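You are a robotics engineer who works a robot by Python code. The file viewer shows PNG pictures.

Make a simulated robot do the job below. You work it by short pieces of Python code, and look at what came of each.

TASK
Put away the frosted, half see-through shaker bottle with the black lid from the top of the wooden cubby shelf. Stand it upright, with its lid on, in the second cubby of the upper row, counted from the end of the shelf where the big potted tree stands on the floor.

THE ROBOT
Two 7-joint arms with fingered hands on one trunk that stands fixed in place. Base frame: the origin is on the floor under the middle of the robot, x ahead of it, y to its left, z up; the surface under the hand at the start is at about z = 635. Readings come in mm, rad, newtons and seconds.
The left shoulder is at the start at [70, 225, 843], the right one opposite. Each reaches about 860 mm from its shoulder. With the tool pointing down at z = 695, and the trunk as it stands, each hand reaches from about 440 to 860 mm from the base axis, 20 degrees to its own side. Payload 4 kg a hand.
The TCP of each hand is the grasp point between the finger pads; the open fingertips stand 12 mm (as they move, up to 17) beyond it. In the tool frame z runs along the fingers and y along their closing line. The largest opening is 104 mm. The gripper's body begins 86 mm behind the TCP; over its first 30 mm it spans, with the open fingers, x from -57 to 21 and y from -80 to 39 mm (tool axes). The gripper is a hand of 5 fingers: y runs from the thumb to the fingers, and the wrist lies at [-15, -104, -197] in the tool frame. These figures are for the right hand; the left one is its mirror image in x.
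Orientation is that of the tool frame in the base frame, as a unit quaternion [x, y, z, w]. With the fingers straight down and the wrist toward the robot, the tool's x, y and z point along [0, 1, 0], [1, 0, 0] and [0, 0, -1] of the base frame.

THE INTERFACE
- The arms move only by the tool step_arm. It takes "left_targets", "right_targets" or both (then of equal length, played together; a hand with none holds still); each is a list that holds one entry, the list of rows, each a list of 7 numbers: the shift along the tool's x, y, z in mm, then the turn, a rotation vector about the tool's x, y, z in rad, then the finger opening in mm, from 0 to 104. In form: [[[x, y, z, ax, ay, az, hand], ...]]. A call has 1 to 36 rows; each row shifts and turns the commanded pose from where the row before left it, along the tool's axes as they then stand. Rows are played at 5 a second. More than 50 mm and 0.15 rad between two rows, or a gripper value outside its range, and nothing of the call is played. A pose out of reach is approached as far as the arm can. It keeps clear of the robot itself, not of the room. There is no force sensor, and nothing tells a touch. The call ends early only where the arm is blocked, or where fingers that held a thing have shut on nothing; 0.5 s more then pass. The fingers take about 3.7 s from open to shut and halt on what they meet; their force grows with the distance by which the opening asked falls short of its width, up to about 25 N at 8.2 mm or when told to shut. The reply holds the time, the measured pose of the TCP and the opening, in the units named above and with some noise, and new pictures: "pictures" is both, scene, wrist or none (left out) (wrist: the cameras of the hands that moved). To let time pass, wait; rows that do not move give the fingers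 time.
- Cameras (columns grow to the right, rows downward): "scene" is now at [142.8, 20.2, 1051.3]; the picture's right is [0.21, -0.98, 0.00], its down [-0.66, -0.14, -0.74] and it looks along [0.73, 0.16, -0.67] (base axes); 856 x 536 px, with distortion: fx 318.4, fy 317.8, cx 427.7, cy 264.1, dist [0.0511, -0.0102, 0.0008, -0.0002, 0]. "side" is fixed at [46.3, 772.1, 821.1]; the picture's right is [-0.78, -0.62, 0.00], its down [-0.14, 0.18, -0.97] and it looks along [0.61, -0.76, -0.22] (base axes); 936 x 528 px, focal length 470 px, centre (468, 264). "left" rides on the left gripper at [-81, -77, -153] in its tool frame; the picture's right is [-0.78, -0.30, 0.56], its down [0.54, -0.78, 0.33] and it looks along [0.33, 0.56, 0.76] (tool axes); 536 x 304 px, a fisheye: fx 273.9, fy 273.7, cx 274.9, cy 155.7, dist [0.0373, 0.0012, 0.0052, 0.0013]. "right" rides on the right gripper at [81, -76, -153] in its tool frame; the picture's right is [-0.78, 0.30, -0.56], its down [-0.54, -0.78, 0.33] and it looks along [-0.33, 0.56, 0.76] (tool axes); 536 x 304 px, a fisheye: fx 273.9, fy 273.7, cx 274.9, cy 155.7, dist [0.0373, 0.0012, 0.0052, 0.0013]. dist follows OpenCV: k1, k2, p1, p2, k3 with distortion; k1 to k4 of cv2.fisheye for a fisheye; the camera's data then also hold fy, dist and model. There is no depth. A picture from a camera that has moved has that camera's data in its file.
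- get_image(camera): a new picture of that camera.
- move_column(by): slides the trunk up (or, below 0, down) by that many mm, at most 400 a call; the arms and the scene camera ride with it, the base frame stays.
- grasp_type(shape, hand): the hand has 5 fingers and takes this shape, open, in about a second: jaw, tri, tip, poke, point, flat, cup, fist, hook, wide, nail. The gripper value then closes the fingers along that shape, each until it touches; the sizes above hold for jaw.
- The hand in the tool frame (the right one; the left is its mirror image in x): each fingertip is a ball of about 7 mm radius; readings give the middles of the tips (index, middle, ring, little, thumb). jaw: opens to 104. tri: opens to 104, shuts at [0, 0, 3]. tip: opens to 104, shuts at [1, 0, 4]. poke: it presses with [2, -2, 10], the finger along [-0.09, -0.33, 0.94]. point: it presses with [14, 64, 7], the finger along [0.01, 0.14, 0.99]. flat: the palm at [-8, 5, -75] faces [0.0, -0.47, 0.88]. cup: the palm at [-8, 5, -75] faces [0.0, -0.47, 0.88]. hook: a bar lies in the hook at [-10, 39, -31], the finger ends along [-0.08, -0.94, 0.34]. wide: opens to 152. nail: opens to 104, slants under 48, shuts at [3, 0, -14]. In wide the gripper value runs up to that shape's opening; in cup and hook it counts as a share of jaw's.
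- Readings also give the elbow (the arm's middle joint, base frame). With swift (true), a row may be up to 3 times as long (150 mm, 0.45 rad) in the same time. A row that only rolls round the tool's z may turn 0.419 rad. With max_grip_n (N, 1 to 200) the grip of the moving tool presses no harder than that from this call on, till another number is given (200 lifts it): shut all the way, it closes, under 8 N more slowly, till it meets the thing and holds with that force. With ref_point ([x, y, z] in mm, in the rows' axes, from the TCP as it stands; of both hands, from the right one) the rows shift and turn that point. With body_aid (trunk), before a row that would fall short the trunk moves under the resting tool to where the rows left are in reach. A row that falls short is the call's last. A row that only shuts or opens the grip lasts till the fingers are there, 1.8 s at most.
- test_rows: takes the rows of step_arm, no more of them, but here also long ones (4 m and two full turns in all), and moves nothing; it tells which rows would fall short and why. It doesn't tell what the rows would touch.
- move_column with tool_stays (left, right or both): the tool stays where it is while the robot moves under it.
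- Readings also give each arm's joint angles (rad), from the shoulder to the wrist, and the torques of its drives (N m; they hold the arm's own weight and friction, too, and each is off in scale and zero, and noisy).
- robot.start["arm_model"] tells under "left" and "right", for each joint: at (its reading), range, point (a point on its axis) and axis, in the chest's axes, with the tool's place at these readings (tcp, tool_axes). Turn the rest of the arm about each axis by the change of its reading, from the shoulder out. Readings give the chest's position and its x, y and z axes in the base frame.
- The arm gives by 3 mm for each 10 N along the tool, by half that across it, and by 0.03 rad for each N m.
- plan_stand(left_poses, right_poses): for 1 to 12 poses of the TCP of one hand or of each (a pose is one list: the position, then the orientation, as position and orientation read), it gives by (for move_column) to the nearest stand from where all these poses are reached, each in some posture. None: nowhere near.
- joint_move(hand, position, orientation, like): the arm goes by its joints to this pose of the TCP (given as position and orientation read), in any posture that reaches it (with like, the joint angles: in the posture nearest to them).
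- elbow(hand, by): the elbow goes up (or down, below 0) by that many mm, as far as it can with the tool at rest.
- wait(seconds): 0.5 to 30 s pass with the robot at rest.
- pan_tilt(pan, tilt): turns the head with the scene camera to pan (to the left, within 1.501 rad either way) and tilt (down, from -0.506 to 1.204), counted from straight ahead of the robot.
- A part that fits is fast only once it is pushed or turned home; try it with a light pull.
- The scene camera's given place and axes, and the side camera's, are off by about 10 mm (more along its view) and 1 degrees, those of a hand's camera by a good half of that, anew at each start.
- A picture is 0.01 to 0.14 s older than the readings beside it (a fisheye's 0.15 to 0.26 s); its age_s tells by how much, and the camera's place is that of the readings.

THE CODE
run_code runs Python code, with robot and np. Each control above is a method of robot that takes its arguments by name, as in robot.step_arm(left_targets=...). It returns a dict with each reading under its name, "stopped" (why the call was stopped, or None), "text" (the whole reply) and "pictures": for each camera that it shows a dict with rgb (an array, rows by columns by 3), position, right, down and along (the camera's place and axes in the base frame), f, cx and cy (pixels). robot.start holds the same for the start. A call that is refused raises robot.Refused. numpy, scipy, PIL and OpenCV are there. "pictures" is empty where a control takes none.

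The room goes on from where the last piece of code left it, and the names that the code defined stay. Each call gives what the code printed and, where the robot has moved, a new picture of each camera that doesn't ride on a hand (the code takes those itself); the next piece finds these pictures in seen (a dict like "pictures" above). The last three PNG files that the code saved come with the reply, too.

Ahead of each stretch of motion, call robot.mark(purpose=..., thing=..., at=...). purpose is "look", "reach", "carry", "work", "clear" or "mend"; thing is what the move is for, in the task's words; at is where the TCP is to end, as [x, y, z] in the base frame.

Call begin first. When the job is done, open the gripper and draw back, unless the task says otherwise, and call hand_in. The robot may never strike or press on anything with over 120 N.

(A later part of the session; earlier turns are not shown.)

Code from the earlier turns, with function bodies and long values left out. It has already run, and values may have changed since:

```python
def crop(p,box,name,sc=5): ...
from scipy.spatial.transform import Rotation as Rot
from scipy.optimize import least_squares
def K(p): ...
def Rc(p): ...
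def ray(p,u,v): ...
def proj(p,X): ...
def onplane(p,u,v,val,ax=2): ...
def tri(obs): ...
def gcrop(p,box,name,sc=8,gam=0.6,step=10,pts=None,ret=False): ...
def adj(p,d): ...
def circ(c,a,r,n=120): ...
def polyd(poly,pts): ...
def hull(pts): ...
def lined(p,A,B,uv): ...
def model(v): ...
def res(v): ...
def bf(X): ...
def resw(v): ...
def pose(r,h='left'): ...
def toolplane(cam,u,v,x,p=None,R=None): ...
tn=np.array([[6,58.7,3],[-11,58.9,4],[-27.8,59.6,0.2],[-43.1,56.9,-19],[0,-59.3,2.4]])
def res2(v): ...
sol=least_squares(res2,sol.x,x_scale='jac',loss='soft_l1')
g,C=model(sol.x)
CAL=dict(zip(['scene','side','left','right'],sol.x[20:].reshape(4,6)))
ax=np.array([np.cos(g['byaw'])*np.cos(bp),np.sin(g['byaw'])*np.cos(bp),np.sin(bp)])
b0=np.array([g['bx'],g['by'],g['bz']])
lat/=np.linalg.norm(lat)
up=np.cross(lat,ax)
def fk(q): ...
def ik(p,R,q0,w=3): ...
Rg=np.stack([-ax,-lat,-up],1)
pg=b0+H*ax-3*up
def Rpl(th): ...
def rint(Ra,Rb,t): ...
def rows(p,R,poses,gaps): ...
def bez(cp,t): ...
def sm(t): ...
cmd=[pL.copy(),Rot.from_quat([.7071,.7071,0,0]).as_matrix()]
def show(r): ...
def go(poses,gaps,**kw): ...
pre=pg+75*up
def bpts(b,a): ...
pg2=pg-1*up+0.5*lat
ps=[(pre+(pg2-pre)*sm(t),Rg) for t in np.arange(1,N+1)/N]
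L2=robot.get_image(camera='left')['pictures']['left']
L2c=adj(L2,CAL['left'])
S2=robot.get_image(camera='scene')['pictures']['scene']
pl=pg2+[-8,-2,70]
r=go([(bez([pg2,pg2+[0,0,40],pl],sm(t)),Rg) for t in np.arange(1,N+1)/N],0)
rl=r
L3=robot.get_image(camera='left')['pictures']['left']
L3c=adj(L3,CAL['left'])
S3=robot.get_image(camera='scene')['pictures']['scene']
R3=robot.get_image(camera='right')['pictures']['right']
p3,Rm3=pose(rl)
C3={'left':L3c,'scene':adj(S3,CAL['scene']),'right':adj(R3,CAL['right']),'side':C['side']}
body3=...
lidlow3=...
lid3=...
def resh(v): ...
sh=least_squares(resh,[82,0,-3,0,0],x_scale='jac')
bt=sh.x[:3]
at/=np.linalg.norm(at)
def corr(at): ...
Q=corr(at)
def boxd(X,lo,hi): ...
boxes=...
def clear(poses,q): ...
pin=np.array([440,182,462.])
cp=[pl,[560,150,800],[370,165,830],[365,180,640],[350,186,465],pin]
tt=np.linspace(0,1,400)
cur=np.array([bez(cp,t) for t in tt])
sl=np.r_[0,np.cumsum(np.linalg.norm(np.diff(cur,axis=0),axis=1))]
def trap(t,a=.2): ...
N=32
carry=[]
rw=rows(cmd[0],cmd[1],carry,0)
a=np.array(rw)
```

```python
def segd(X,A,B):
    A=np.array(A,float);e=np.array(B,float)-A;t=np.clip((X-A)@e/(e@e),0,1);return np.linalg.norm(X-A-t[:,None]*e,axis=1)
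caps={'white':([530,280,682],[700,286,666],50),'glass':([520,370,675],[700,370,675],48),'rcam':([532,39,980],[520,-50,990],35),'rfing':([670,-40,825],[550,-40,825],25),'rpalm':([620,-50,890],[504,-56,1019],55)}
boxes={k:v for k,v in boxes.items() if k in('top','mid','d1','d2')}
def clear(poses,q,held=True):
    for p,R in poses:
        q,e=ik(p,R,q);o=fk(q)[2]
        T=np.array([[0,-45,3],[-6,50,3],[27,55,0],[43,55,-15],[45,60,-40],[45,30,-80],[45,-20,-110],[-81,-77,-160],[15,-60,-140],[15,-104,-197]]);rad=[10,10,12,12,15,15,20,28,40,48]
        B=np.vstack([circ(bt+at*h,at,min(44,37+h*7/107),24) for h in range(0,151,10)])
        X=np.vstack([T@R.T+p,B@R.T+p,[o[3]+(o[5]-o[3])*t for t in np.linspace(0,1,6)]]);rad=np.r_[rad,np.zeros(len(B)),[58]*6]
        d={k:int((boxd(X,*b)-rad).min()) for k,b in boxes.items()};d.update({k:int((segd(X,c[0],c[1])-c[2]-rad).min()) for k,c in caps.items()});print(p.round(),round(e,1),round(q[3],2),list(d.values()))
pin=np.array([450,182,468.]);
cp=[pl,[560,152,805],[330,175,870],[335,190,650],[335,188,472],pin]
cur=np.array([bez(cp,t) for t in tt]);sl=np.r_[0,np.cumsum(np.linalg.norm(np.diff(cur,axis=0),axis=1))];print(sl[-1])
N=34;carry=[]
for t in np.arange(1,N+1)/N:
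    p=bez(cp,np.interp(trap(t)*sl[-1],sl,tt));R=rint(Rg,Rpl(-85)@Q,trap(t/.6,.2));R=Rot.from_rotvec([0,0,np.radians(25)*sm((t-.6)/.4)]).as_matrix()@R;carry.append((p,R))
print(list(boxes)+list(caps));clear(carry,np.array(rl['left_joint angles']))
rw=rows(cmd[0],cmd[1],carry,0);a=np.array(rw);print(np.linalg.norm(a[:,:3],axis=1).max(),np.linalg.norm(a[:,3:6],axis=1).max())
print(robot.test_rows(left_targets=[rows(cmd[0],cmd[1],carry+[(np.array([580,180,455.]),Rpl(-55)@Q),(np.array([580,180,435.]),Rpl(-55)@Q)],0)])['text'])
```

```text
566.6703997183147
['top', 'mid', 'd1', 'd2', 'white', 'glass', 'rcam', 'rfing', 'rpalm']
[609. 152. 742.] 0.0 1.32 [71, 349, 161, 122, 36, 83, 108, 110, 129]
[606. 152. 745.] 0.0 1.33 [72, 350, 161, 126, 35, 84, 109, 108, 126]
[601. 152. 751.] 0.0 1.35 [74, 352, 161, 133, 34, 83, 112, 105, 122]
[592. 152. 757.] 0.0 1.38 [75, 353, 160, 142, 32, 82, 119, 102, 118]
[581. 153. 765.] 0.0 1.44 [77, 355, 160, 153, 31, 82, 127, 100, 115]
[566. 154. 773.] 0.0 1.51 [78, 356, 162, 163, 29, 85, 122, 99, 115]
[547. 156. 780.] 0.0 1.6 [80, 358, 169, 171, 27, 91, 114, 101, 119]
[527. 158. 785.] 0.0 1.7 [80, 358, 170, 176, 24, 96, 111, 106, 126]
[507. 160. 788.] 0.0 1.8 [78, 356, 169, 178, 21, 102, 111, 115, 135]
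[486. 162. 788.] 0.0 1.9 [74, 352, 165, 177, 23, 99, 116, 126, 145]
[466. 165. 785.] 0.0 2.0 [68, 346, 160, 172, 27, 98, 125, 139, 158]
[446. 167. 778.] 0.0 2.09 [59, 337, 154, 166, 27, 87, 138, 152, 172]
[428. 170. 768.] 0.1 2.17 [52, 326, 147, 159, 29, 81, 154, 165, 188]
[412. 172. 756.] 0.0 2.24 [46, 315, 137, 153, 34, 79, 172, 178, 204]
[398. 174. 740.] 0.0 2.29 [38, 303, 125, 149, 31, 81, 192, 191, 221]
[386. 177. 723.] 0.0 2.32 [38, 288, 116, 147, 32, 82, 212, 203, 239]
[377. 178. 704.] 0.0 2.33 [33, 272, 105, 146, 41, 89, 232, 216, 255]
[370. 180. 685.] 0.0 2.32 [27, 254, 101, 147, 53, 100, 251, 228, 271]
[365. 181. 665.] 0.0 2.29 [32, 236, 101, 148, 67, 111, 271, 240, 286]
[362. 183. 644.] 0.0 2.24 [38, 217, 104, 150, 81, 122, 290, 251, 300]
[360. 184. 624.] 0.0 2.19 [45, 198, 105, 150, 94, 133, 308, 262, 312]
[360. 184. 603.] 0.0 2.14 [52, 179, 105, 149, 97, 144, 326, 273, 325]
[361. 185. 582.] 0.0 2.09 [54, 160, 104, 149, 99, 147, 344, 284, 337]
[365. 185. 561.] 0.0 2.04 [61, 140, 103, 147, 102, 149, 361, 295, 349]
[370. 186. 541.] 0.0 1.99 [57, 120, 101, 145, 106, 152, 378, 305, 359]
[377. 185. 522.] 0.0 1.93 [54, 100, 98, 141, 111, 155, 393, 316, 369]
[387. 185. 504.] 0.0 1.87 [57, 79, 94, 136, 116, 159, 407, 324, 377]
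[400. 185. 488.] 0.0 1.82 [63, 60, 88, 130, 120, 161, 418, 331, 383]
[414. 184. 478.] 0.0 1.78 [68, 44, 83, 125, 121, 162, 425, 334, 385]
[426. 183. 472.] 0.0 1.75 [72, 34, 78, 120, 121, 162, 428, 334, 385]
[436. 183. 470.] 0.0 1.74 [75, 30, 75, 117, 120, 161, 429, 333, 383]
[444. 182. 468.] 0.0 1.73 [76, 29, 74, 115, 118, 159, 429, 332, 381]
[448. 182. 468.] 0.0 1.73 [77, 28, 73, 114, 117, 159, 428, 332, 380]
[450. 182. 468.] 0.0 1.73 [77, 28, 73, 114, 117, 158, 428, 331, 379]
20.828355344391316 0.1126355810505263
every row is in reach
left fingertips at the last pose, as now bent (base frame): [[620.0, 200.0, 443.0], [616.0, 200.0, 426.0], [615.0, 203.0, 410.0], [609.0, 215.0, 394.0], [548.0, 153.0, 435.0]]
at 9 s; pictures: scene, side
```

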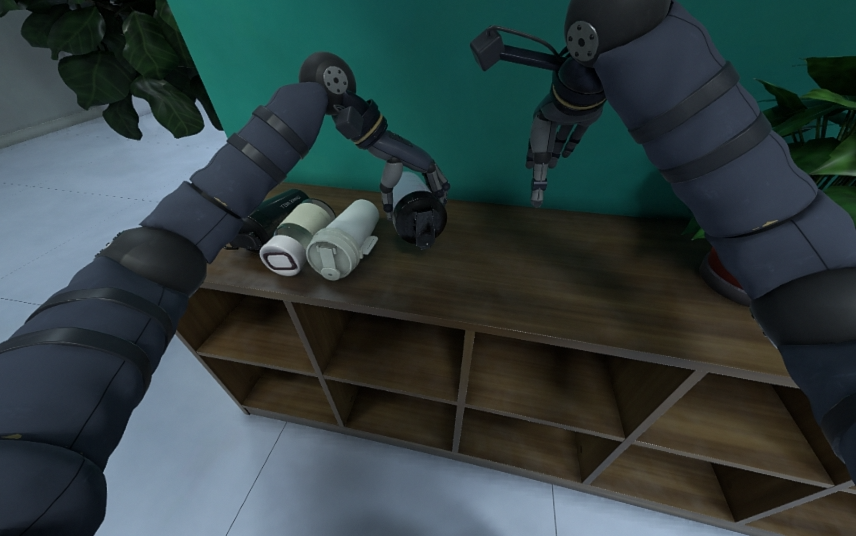

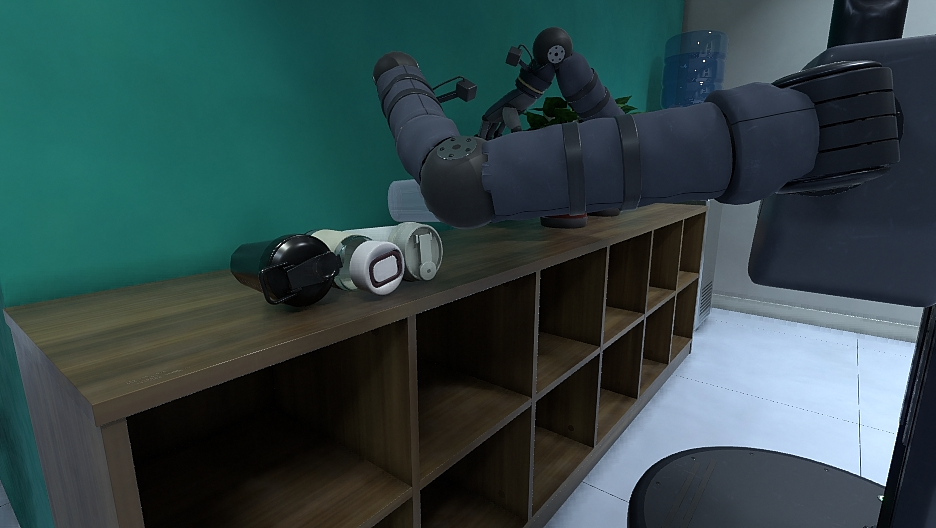

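```python
cp=[pl,[560,148,820],[320,168,878],[335,190,650],[335,188,472],pin]
cur=np.array([bez(cp,t) for t in tt]);sl=np.r_[0,np.cumsum(np.linalg.norm(np.diff(cur,axis=0),axis=1))]
carry=[(bez(cp,np.interp(trap(t)*sl[-1],sl,tt)),c[1]) for t,c in zip(np.arange(1,N+1)/N,carry)]
tx=robot.test_rows(left_targets=[rows(cmd[0],cmd[1],carry,0)])['text'];print(tx)
if 'every row is in reach' in tx:
    r=go(carry,0);r4=r
    L4=robot.get_image(camera='left')['pictures']['left'];L4c=adj(L4,CAL['left'])
    S4=robot.get_image(camera='scene')['pictures']['scene'];D4=robot.get_image(camera='side')['pictures']['side']
    p4,Rm4=pose(r);B=bpts(p4+Rm4@bt,Rm4@at)
    def W(x,y,z): return Rot.from_rotvec([0,0,g['yaw']]).as_matrix()@(np.array([x,y,z])-[475,187,0])+[475,187,0]
    ya=g['y1']-g['t']/2;yb=g['y1']-g['pitch']+g['t']/2
    SH=np.array([W(g['xf'],y,z) for y in np.linspace(yb,ya,50) for z in (g['zm'],g['zc'])]+[W(g['xf'],y,z) for y in (ya,yb) for z in np.linspace(g['zm'],g['zc'],40)]+[W(x,y,g['zm']) for y in (ya,yb) for x in np.linspace(g['xf'],835,40)])
    gcrop(L4,(0,0,536,304),'a.png',3,gam=0.5,step=20,pts=proj(L4c,np.vstack([B,SH])))
    gcrop(S4,(260,270,500,450),'b.png',5,gam=0.5,pts=proj(adj(S4,CAL['scene']),np.vstack([B[::3],SH])))
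    gcrop(D4,(400,270,640,480),'c.png',5,gam=0.5,pts=proj(C['side'],np.vstack([B[::3],SH])))
```

```text
every row is in reach
left fingertips at the last pose, as now bent (base frame): [[492.0, 199.0, 477.0], [488.0, 198.0, 460.0], [486.0, 202.0, 444.0], [482.0, 215.0, 428.0], [416.0, 158.0, 468.0]]
max step 21.35705266282335 0.1126355810505263
None
time_s 15.6
left_position [449.7, 181.7, 468.5]
left_orientation [0.363, 0.601, -0.344, 0.623]
left_finger_gap 69.0
left_fingertips [[-5.7, 46.1, 6.0], [11.0, 43.0, 4.4], [28.0, 43.5, -0.4], [42.3, 45.0, -12.5], [-0.5, -39.1, 3.6]]
left_joint angles [-0.394, 0.169, 0.077, 1.731, 2.25, -0.518, -0.557]
left_joint torques [2.32, 2.87, 0.62, 7.18, 0.48, -0.76, -0.04]
left_elbow [-37.4, 281.9, 533.1]
chest position [1.4, 0.3, 843.4]
err [-0.3 -0.3  0.5] [-0.003 -0.001 -0.   ]
at 16 s; pictures: scene, side, a.png, b.png, c.png
```

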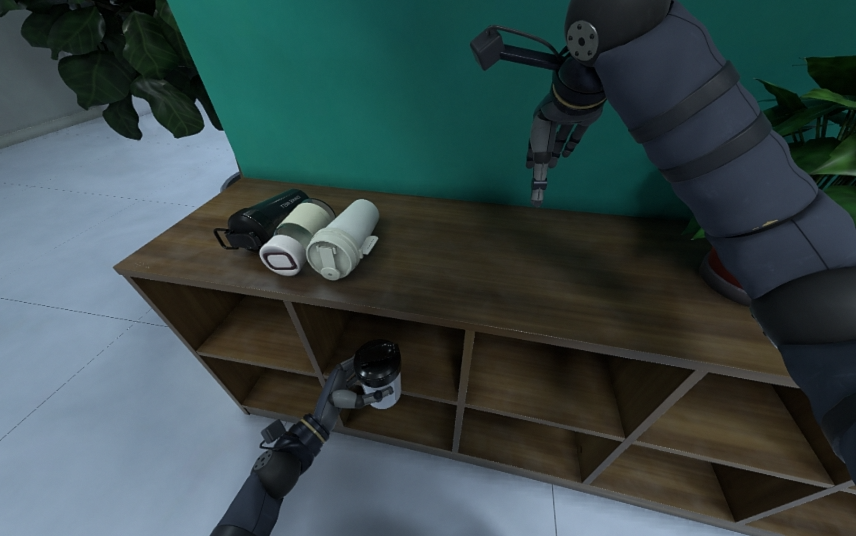

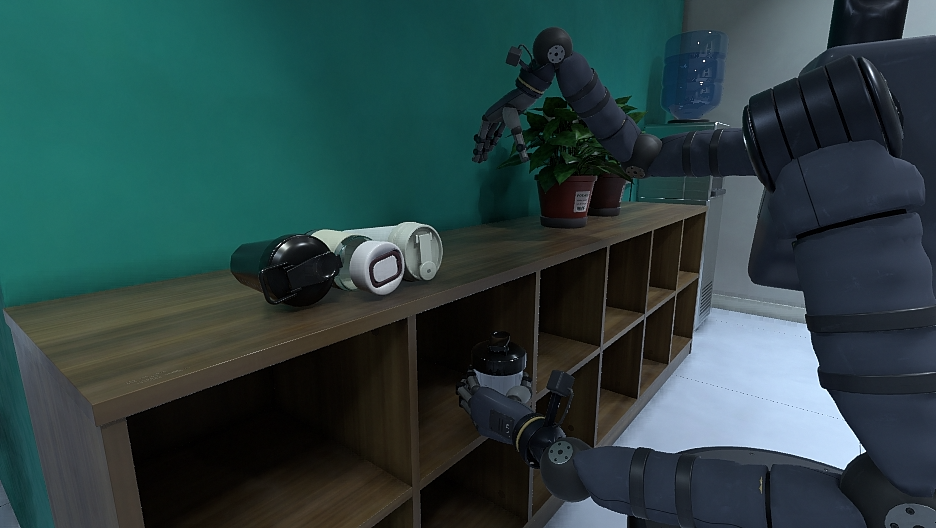

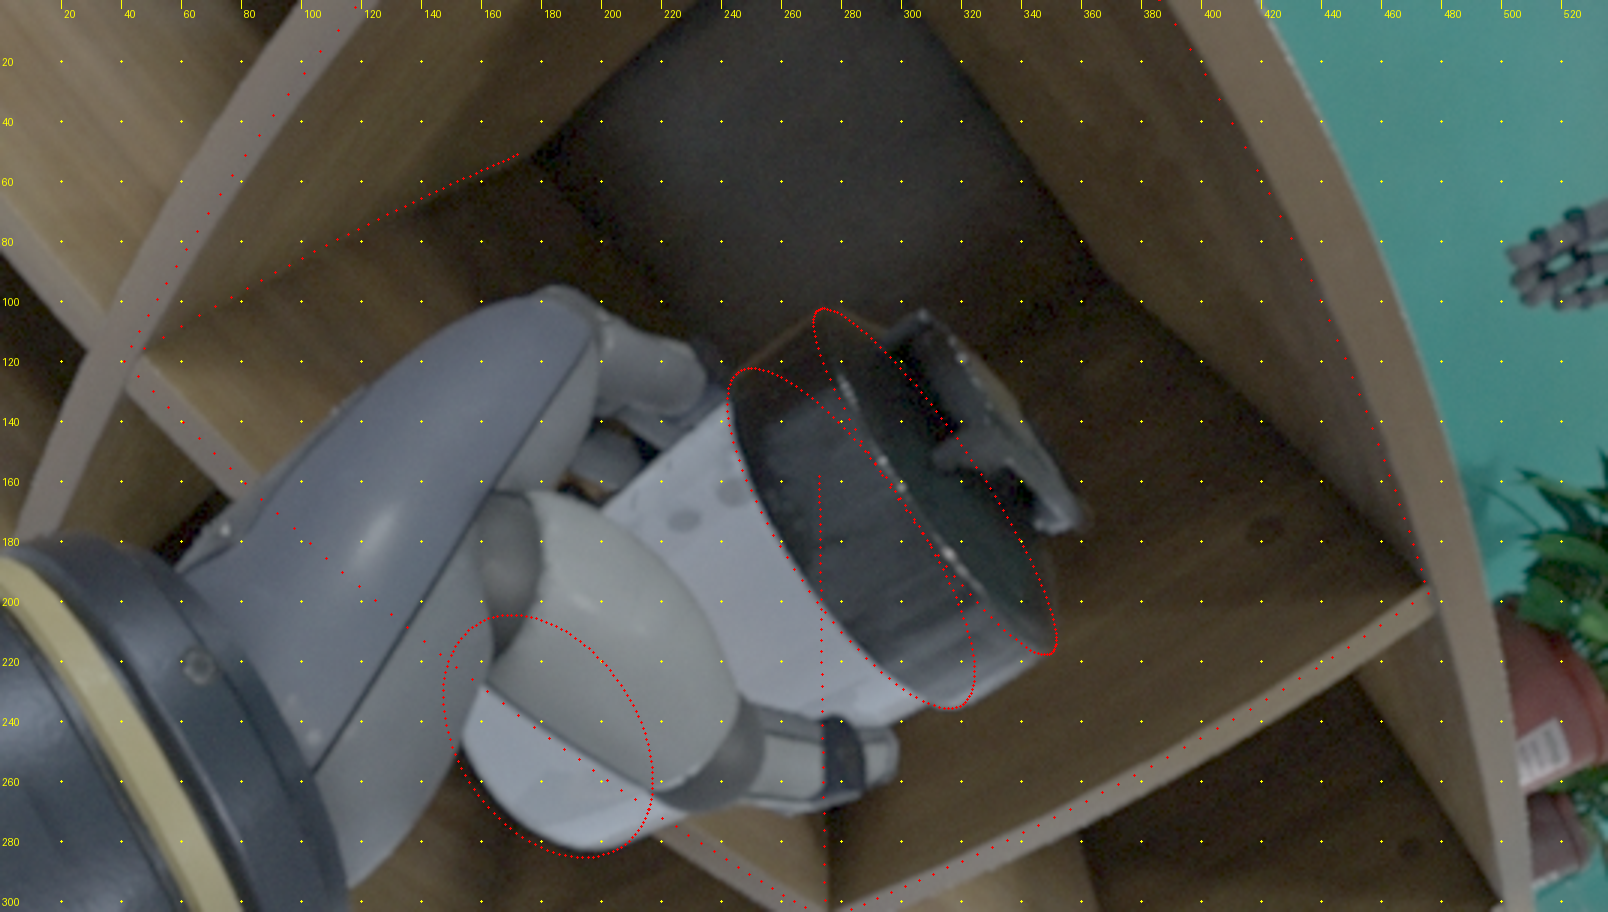

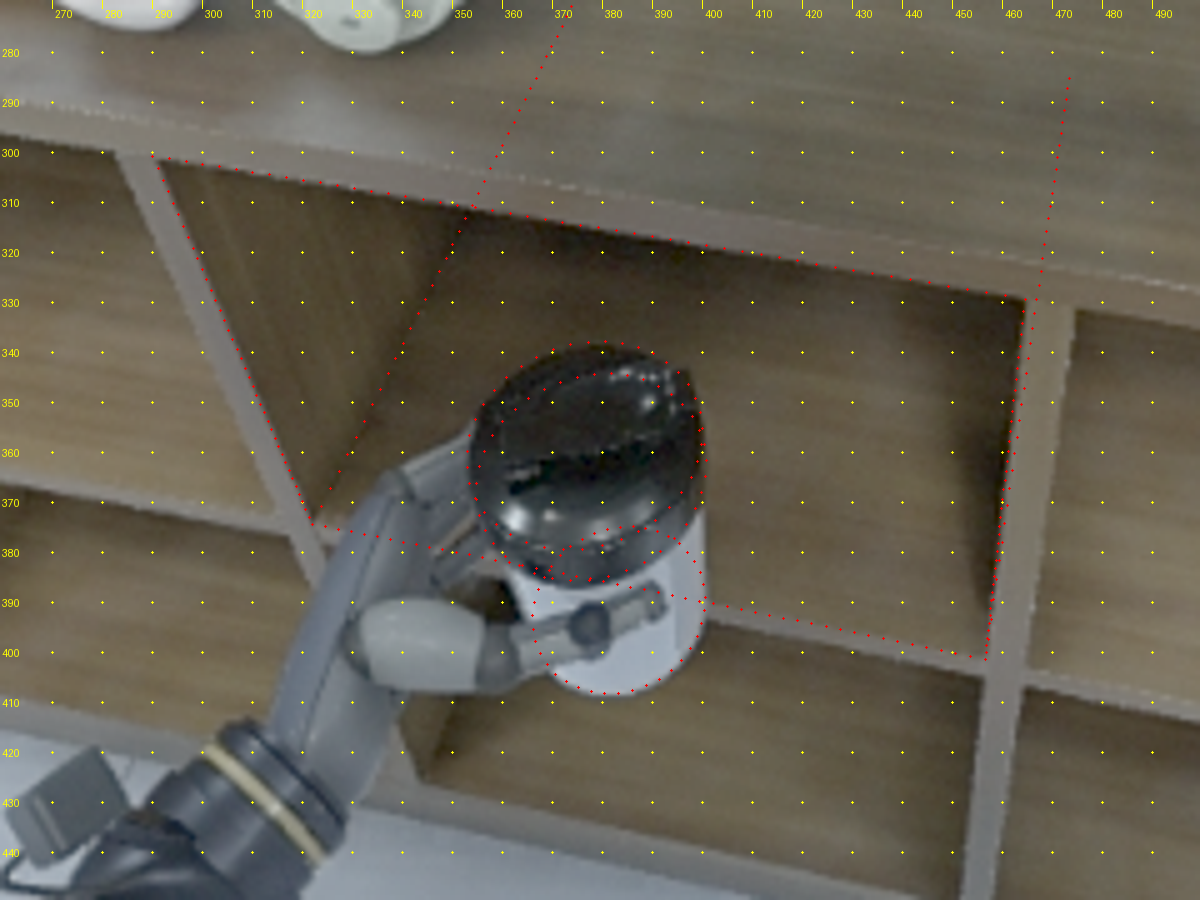

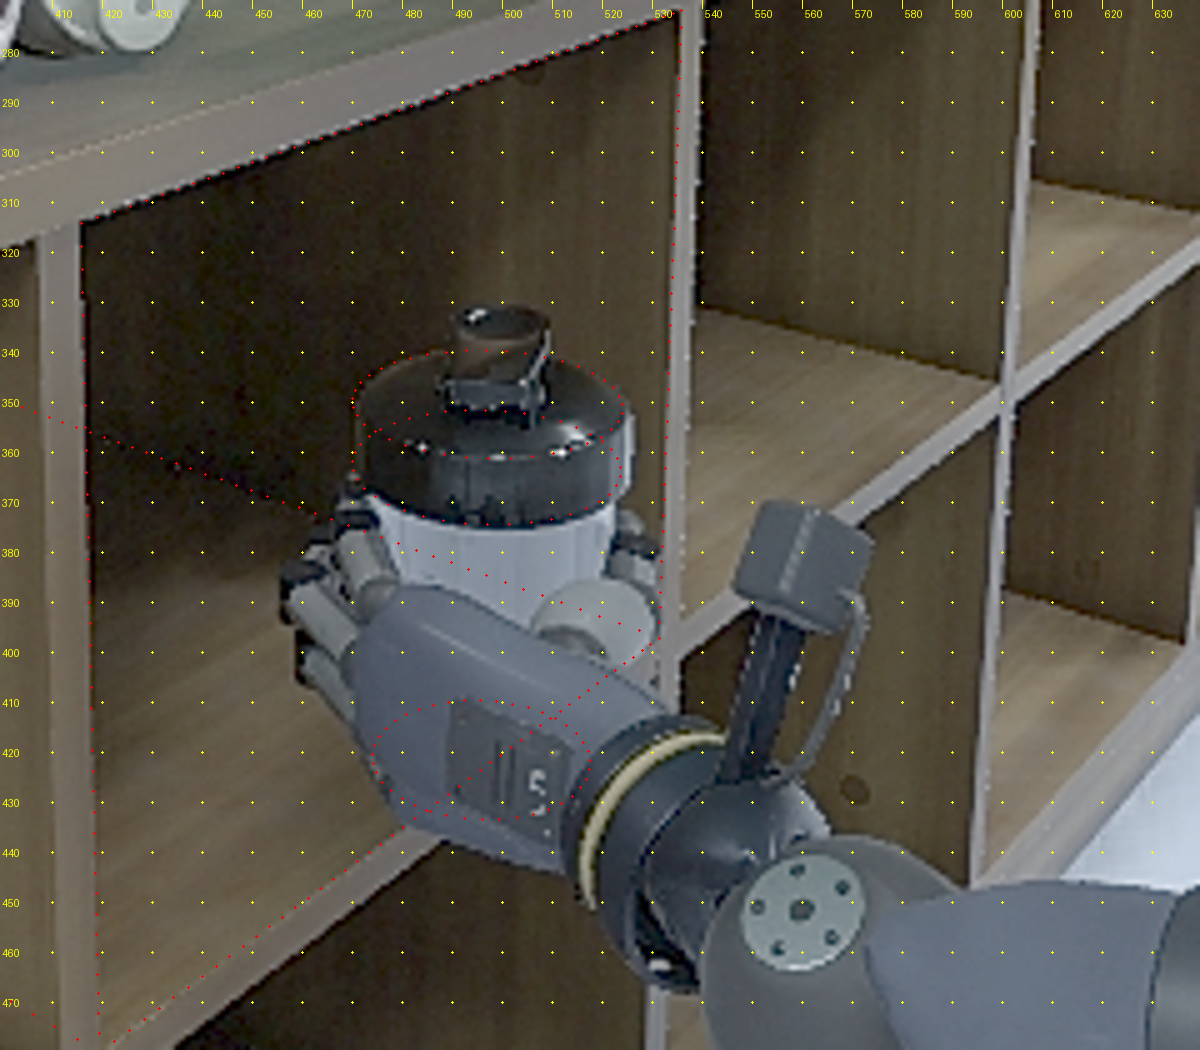

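```python
def res3(v):
    g,c=model(v);r=list(res2(v));c4=adj(L4,v[32:38])
    Rz=Rot.from_rotvec([0,0,g['yaw']]).as_matrix()
    def W(x,y,z): return Rz@(np.array([x,y,z])-[475,187,0])+[475,187,0]
    ya=g['y1']-g['t']/2;yb=g['y1']-g['pitch']+g['t']/2
    for X,uv in [(W(g['xf'],ya,g['zm']),(47,117)),(W(g['xf'],ya,g['zm']-g['t']),(41,129)),(W(g['xf'],yb,g['zm']),(276.5,300)),(W(g['xf'],yb,g['zc']),(475.5,194.5)),(W(g['xf'],yb-g['t'],g['zc']),(477.5,203.5))]:
        r.extend((proj(c4,X)[0]-uv)/1.0)
    for z,uvs in [(g['zt'],[(417.5,0),(461,80),(487,160)]),(g['zc'],[(389,0),(432.5,80)])]:
        for uv in uvs: r.append(lined(c4,W(g['xf'],0,z),W(g['xf'],500,z),uv)/1.5)
    return np.array(r)
sol3=least_squares(res3,sol.x,x_scale='jac',loss='soft_l1');g3,C_3=model(sol3.x);print({k:round(x,2) for k,x in g3.items()});print(sol3.x[20:].reshape(4,6),sol3.fun[-15:])
Rp=Rpl(-55)@Q;print('base offset',Rp@bt)
clear([(np.array([x,180,z]),Rp) for x,z in [(500,460),(540,455),(580,448),(580,438)]],np.array(r4['left_joint angles']))
```

```text
{'xf': np.float64(472.63), 'xb': np.float64(851.06), 'zt': np.float64(634.1), 'zc': np.float64(613.78), 'zm': np.float64(358.59), 'y1': np.float64(356.26), 'pitch': np.float64(331.84), 't': np.float64(16.74), 'yl': np.float64(698.1), 'yaw': np.float64(0.0), 'bx': np.float64(691.74), 'by': np.float64(188.48), 'bz': np.float64(670.29), 'byaw': np.float64(-2.7), 'bp': np.float64(0.09), 'r0': np.float64(36.65), 'r1': np.float64(41.03), 'l1': np.float64(106.67), 'rl': np.float64(43.81), 'l2': np.float64(128.66)}
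[[ 0.633  3.414  5.273  0.01  -0.006  0.004]
 [ 3.448  3.222 -5.55   0.004 -0.004 -0.005]
 [ 3.999  5.599 -8.713 -0.     0.001 -0.012]
 [-0.238  2.736 -2.832  0.003  0.002  0.003]] [-0.656  0.022 -0.826 -0.153  0.447  3.178  0.179  0.232  0.946  0.685 -1.139  1.747  1.092  0.812  0.621]
base offset [ -1.519   6.428 -84.116]
[500 180 460] 0.0 1.62 [85, 20, 69, 109, 115, 157, 431, 328, 371]
[540 180 455] 0.0 1.5 [90, 15, 66, 109, 116, 148, 435, 329, 367]
[580 180 448] 0.0 1.36 [72, 8, 49, 109, 113, 131, 444, 335, 369]
[580 180 438] 0.0 1.31 [80, 0, 49, 109, 121, 139, 453, 344, 378]
at 16 s; pictures: none, as the robot has not moved
```

```python
robot.mark(purpose='carry',thing='frosted shaker bottle with the black lid',at=[580,180,441])
pa=np.array([580,180,446.]);Ra=cmd[1].copy()
N=11
r=go([(bez([pin,[530,181,467],[580,180,466],pa],sm(t)),rint(Ra,Rp,sm(t/.8))) for t in np.arange(1,N+1)/N],0);r5=r
def look():
    o={k:robot.get_image(camera=k) for k in ('left','scene','side')}
    print([x.get('left_joint torques') for x in o.values()])
    o={k:x['pictures'][k] for k,x in o.items()}
    gcrop(o['left'],(0,0,536,304),'a.png',3,gam=0.5,step=20)
    gcrop(o['scene'],(280,280,480,430),'b.png',5,gam=0.5)
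    gcrop(o['side'],(390,290,570,450),'c.png',5,gam=0.5);return o
o5=look()
```

```text
max step 22.774741060222592 0.01480325395104609
None
time_s 18.1
left_position [579.1, 179.6, 446.2]
left_orientation [0.337, 0.618, -0.316, 0.637]
left_finger_gap 69.0
left_fingertips [[-5.7, 46.1, 6.0], [11.0, 43.0, 4.4], [28.0, 43.5, -0.4], [42.3, 45.0, -12.5], [-0.5, -39.1, 3.6]]
left_joint angles [-0.017, 0.091, 0.058, 1.358, 2.224, -0.464, -0.621]
left_joint torques [8.2, 1.53, 0.42, 7.53, 0.51, -0.92, -0.13]
left_elbow [84.0, 254.8, 514.1]
chest position [1.4, 0.3, 843.7]
err [-0.9 -0.4  0.2] [-0.     0.001  0.   ]
[None, None, None]
at 18 s; pictures: scene, side, a.png, b.png, c.png
```

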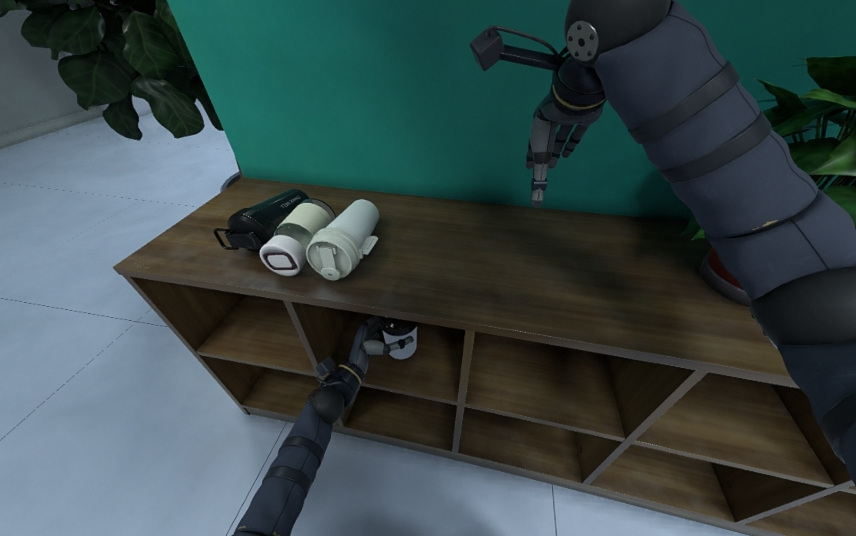

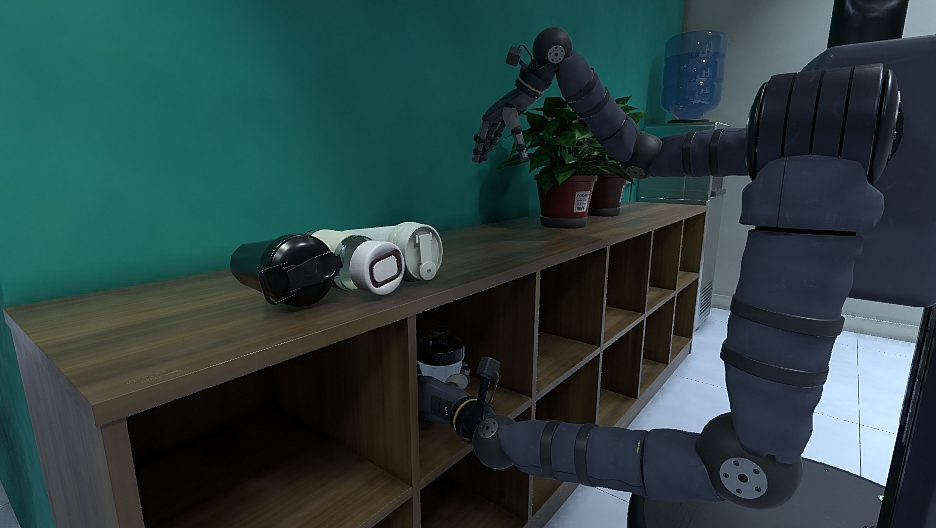

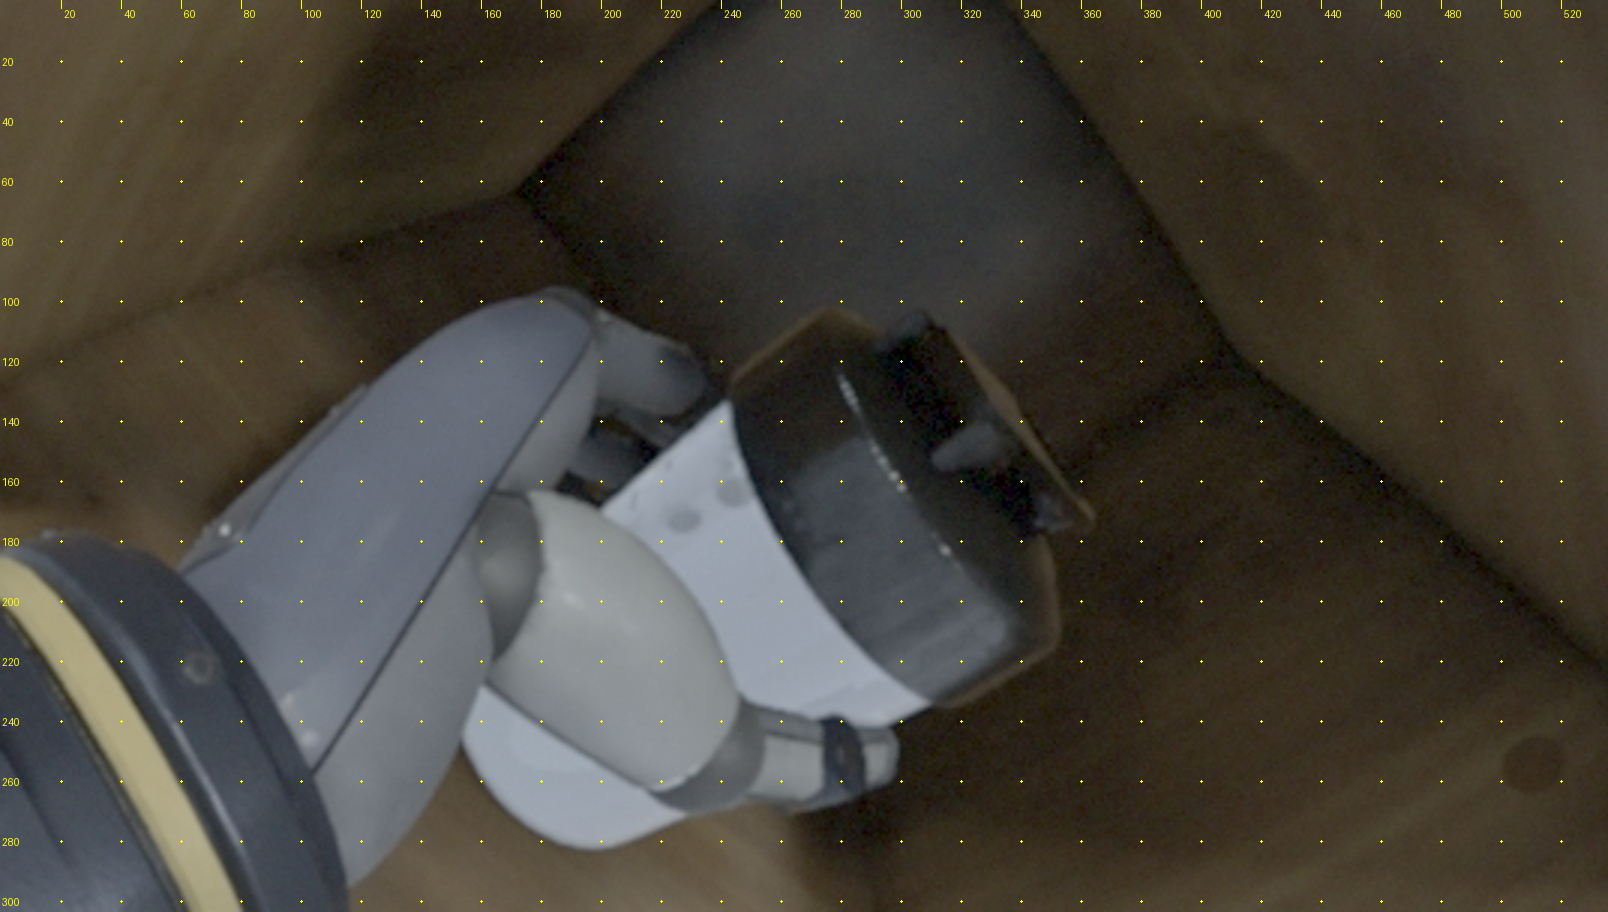

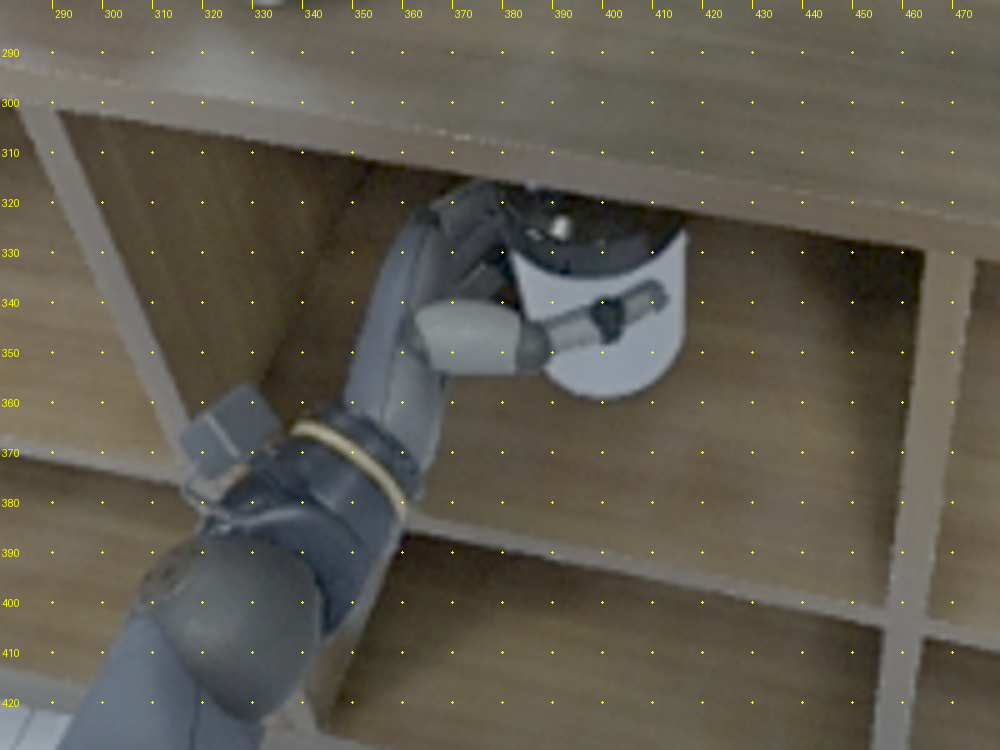

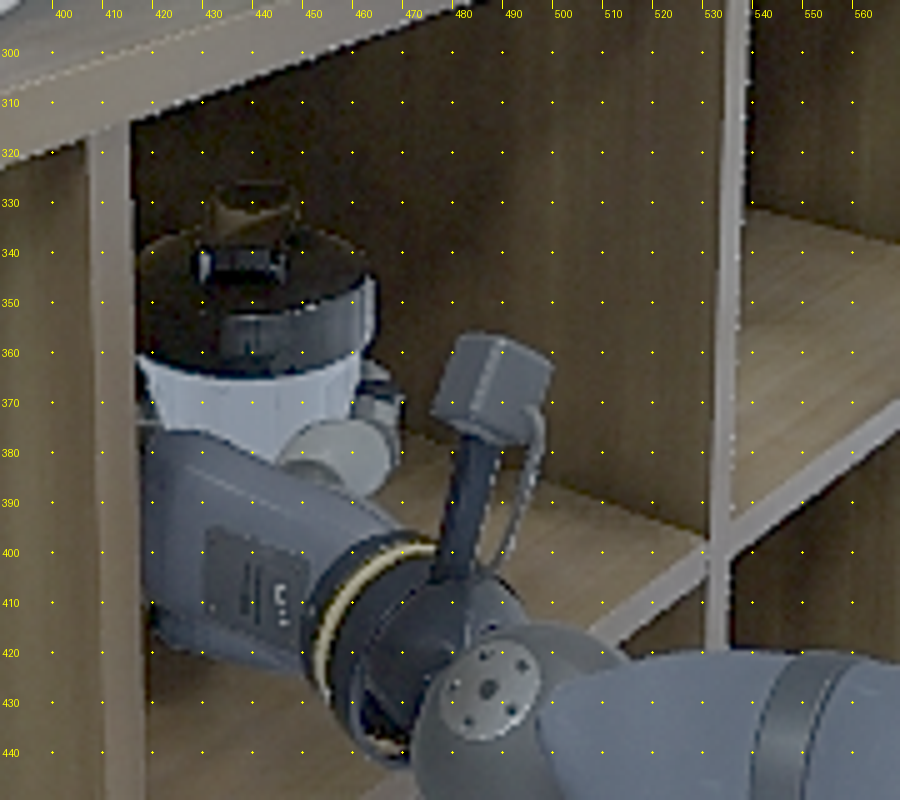

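```python
t0=np.array(r5['left_joint torques'])
for z in (441,438.5,436):
    z0=cmd[0][2]
    r=go([(np.array([580,180,z0+(z-z0)*t]),Rp) for t in (.6,1)],0)
    dt=np.array(r['left_joint torques'])-t0;print('dtorque',dt)
    if dt[0]+dt[3]<-3: break
r6=r;o6=look()
```

```text
max step 3.000000000000001 2.834262709497617e-17
None
time_s 18.8
left_position [578.9, 179.1, 441.8]
left_orientation [0.337, 0.618, -0.316, 0.637]
left_finger_gap 69.8
left_fingertips [[-5.1, 46.0, 5.8], [11.0, 43.0, 4.4], [28.0, 43.5, -0.4], [42.3, 45.0, -12.5], [-0.5, -39.1, 3.6]]
left_joint angles [-0.012, 0.082, 0.068, 1.339, 2.225, -0.48, -0.637]
left_joint torques [8.33, 1.34, 0.24, 7.44, 0.55, -0.96, -0.09]
left_elbow [87.2, 253.7, 513.1]
chest position [1.4, 0.3, 843.7]
err [-1.1 -0.9  0.8] [-0.     0.001  0.   ]
dtorque [ 0.13 -0.19 -0.18 -0.09  0.04 -0.04  0.04]
max step 1.5000000000000002 0.0
None
time_s 19.4
left_position [580.1, 178.9, 439.8]
left_orientation [0.336, 0.617, -0.316, 0.638]
left_finger_gap 70.1
left_fingertips [[-5.1, 46.0, 5.8], [11.0, 43.0, 4.4], [28.0, 43.5, -0.4], [42.3, 45.0, -12.5], [-1.3, -39.1, 2.9]]
left_joint angles [-0.01, 0.075, 0.075, 1.326, 2.227, -0.492, -0.648]
left_joint torques [6.16, 1.3, 0.0, 5.56, 0.28, -0.63, -0.16]
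left_elbow [87.2, 249.4, 515.5]
chest position [1.1, 0.2, 843.7]
err [ 0.1 -1.1  1.3] [-0.003 -0.001  0.002]
dtorque [-2.04 -0.23 -0.42 -1.97 -0.23  0.29 -0.03]
[None, None, None]
at 19 s; pictures: scene, side, a.png, b.png, c.png
```

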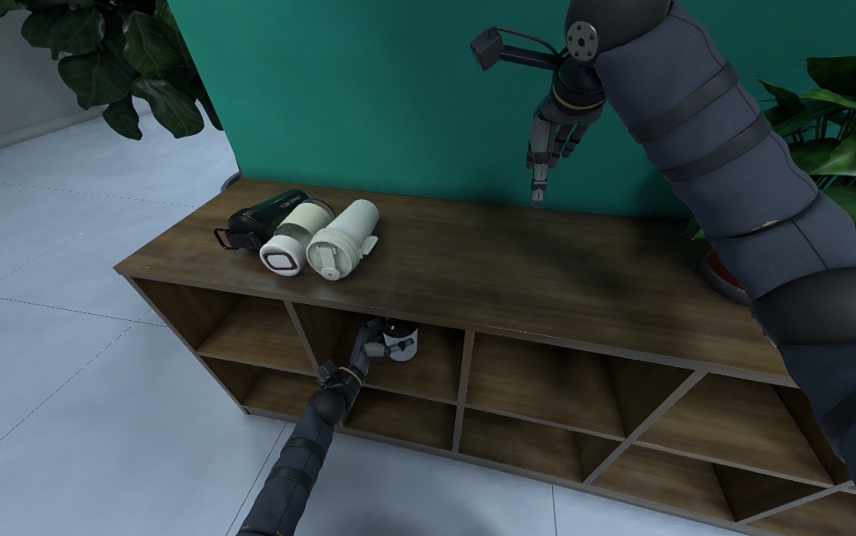

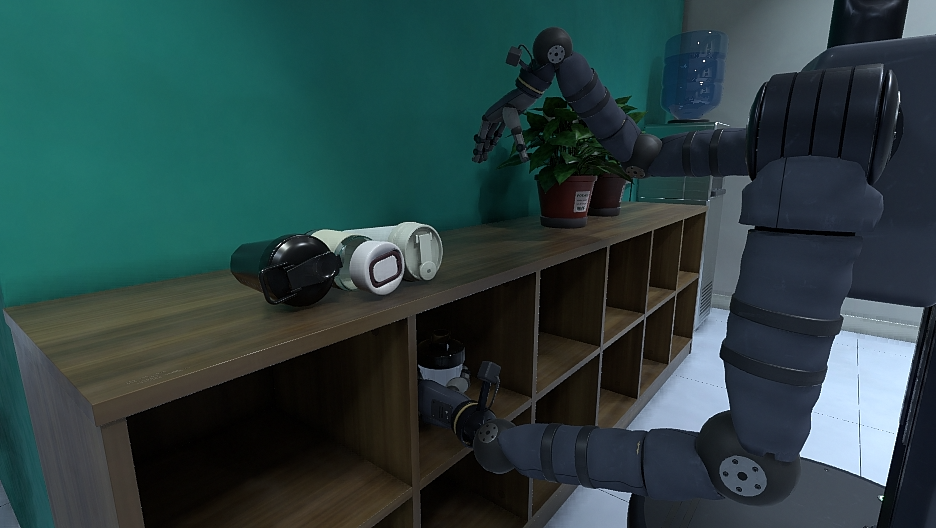

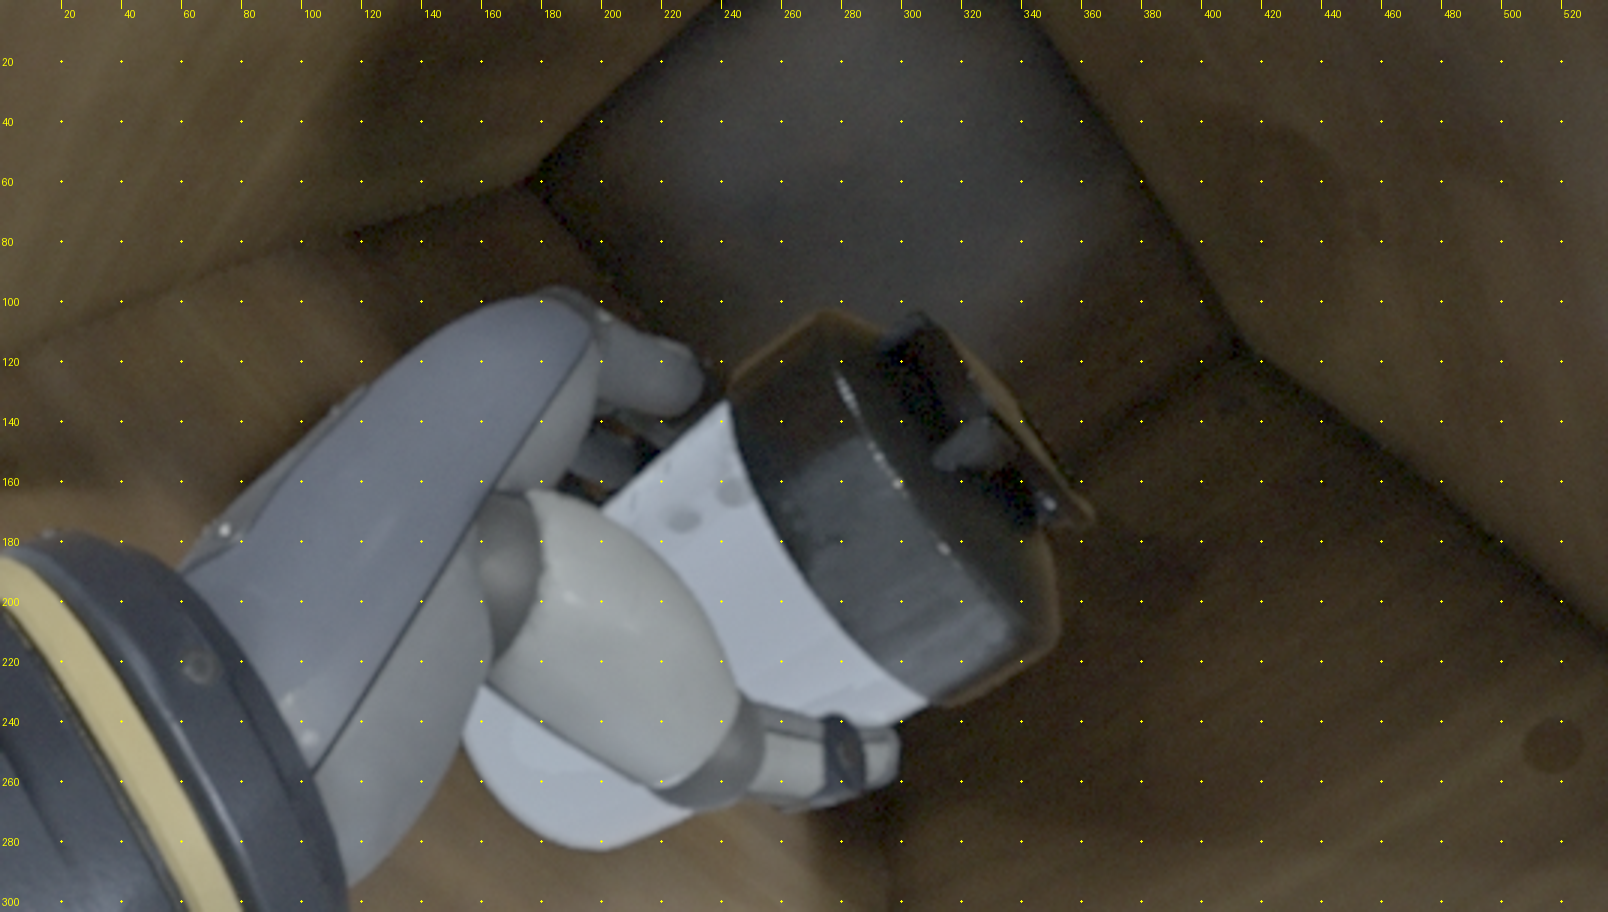

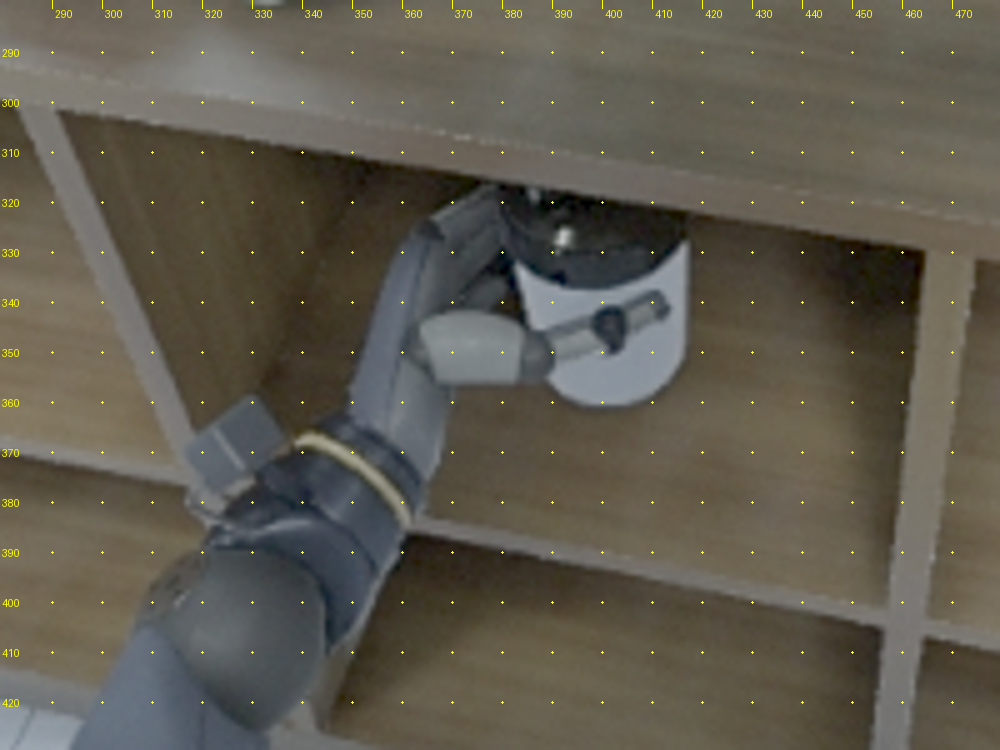

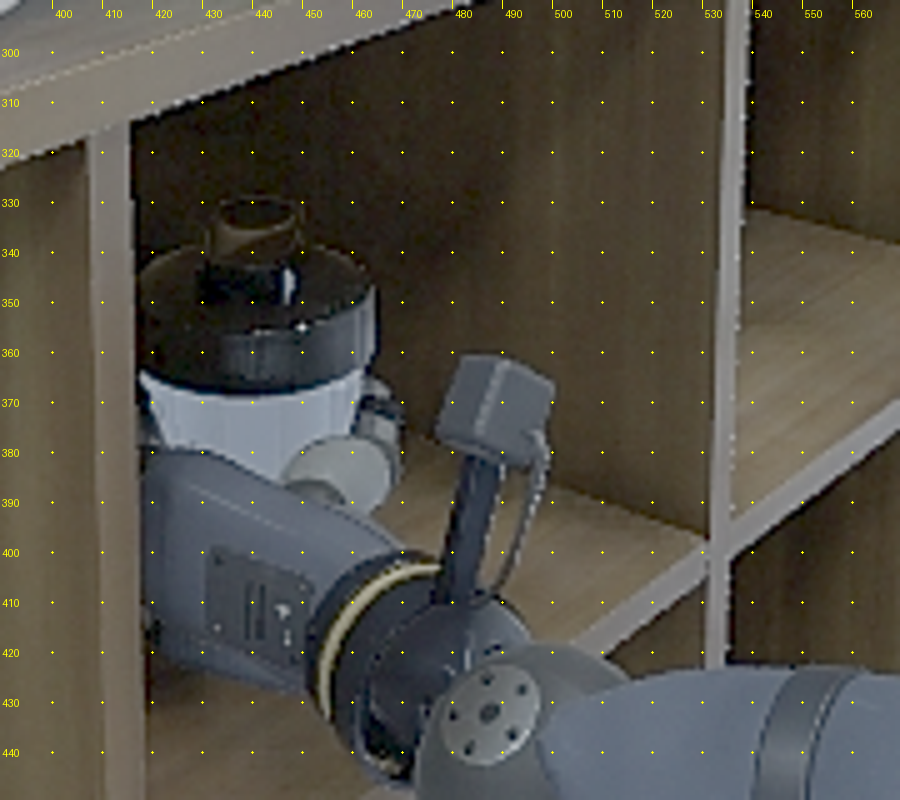

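```python
p0=cmd[0].copy();zt_=Rpl(-55)[:,2];pe=np.array([375,240,465.])
cp=[p0,p0-50*zt_+[0,0,2],p0-58*zt_+[-5,0,4],[470,232,452],pe]
cur=np.array([bez(cp,t) for t in tt]);sl=np.r_[0,np.cumsum(np.linalg.norm(np.diff(cur,axis=0),axis=1))]
N=12;back=[(bez(cp,np.interp(sm(t)*sl[-1],sl,tt)),Rp) for t in np.arange(1,N+1)/N]
bc=(p0+Rp@bt)[:2];ok=True
for p,R in back:
    T=(tn*[-1,1,1])@R.T+p;Hd=np.array([[10,74,-40],[10,50,-90],[10,0,-125],[15,-35,-160],[-81,-70,-180]])@R.T+p
    a=(np.linalg.norm(T[:,:2]-bc,axis=1)-48).min();b=boxd(Hd,*boxes['d1']).min();print(p.round(),round(a),round(b));ok&=a>7 and b>15
if ok:
    robot.mark(purpose='clear',thing='frosted shaker bottle with the black lid',at=pe.tolist())
    r=go([(p0,Rp)],104)
    if r['left_finger_gap']>98: r=go(back,104)
    o7=look()
```

```text
[577. 184. 439.] 8 55
[570. 193. 439.] 8 48
[558. 207. 440.] 11 39
[538. 219. 443.] 16 27
[513. 226. 446.] 24 20
[486. 230. 450.] 37 15
[458. 233. 454.] 56 27
[433. 235. 457.] 76 37
[410. 237. 460.] 95 43
[391. 239. 463.] 111 54
[379. 240. 464.] 122 64
[375. 240. 465.] 126 67
max step 0.0 0.0
None
time_s 21.2
left_position [579.0, 178.8, 438.3]
left_orientation [0.336, 0.618, -0.316, 0.637]
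left_finger_gap 97.4
left_fingertips [[-6.4, 58.2, 2.5], [10.6, 59.0, 3.6], [28.2, 58.7, -0.9], [42.2, 53.7, -17.0], [-0.5, -59.0, 2.3]]
left_joint angles [-0.01, 0.075, 0.077, 1.325, 2.227, -0.492, -0.649]
left_joint torques [7.64, 1.7, -0.11, 6.95, 0.41, -0.81, -0.11]
left_elbow [83.9, 253.0, 513.9]
chest position [1.3, 0.3, 843.7]
err [-1.  -1.2 -0.2] [-0.002  0.002  0.002]
[None, None, None]
at 21 s; pictures: scene, side, a.png, b.png, c.png
```

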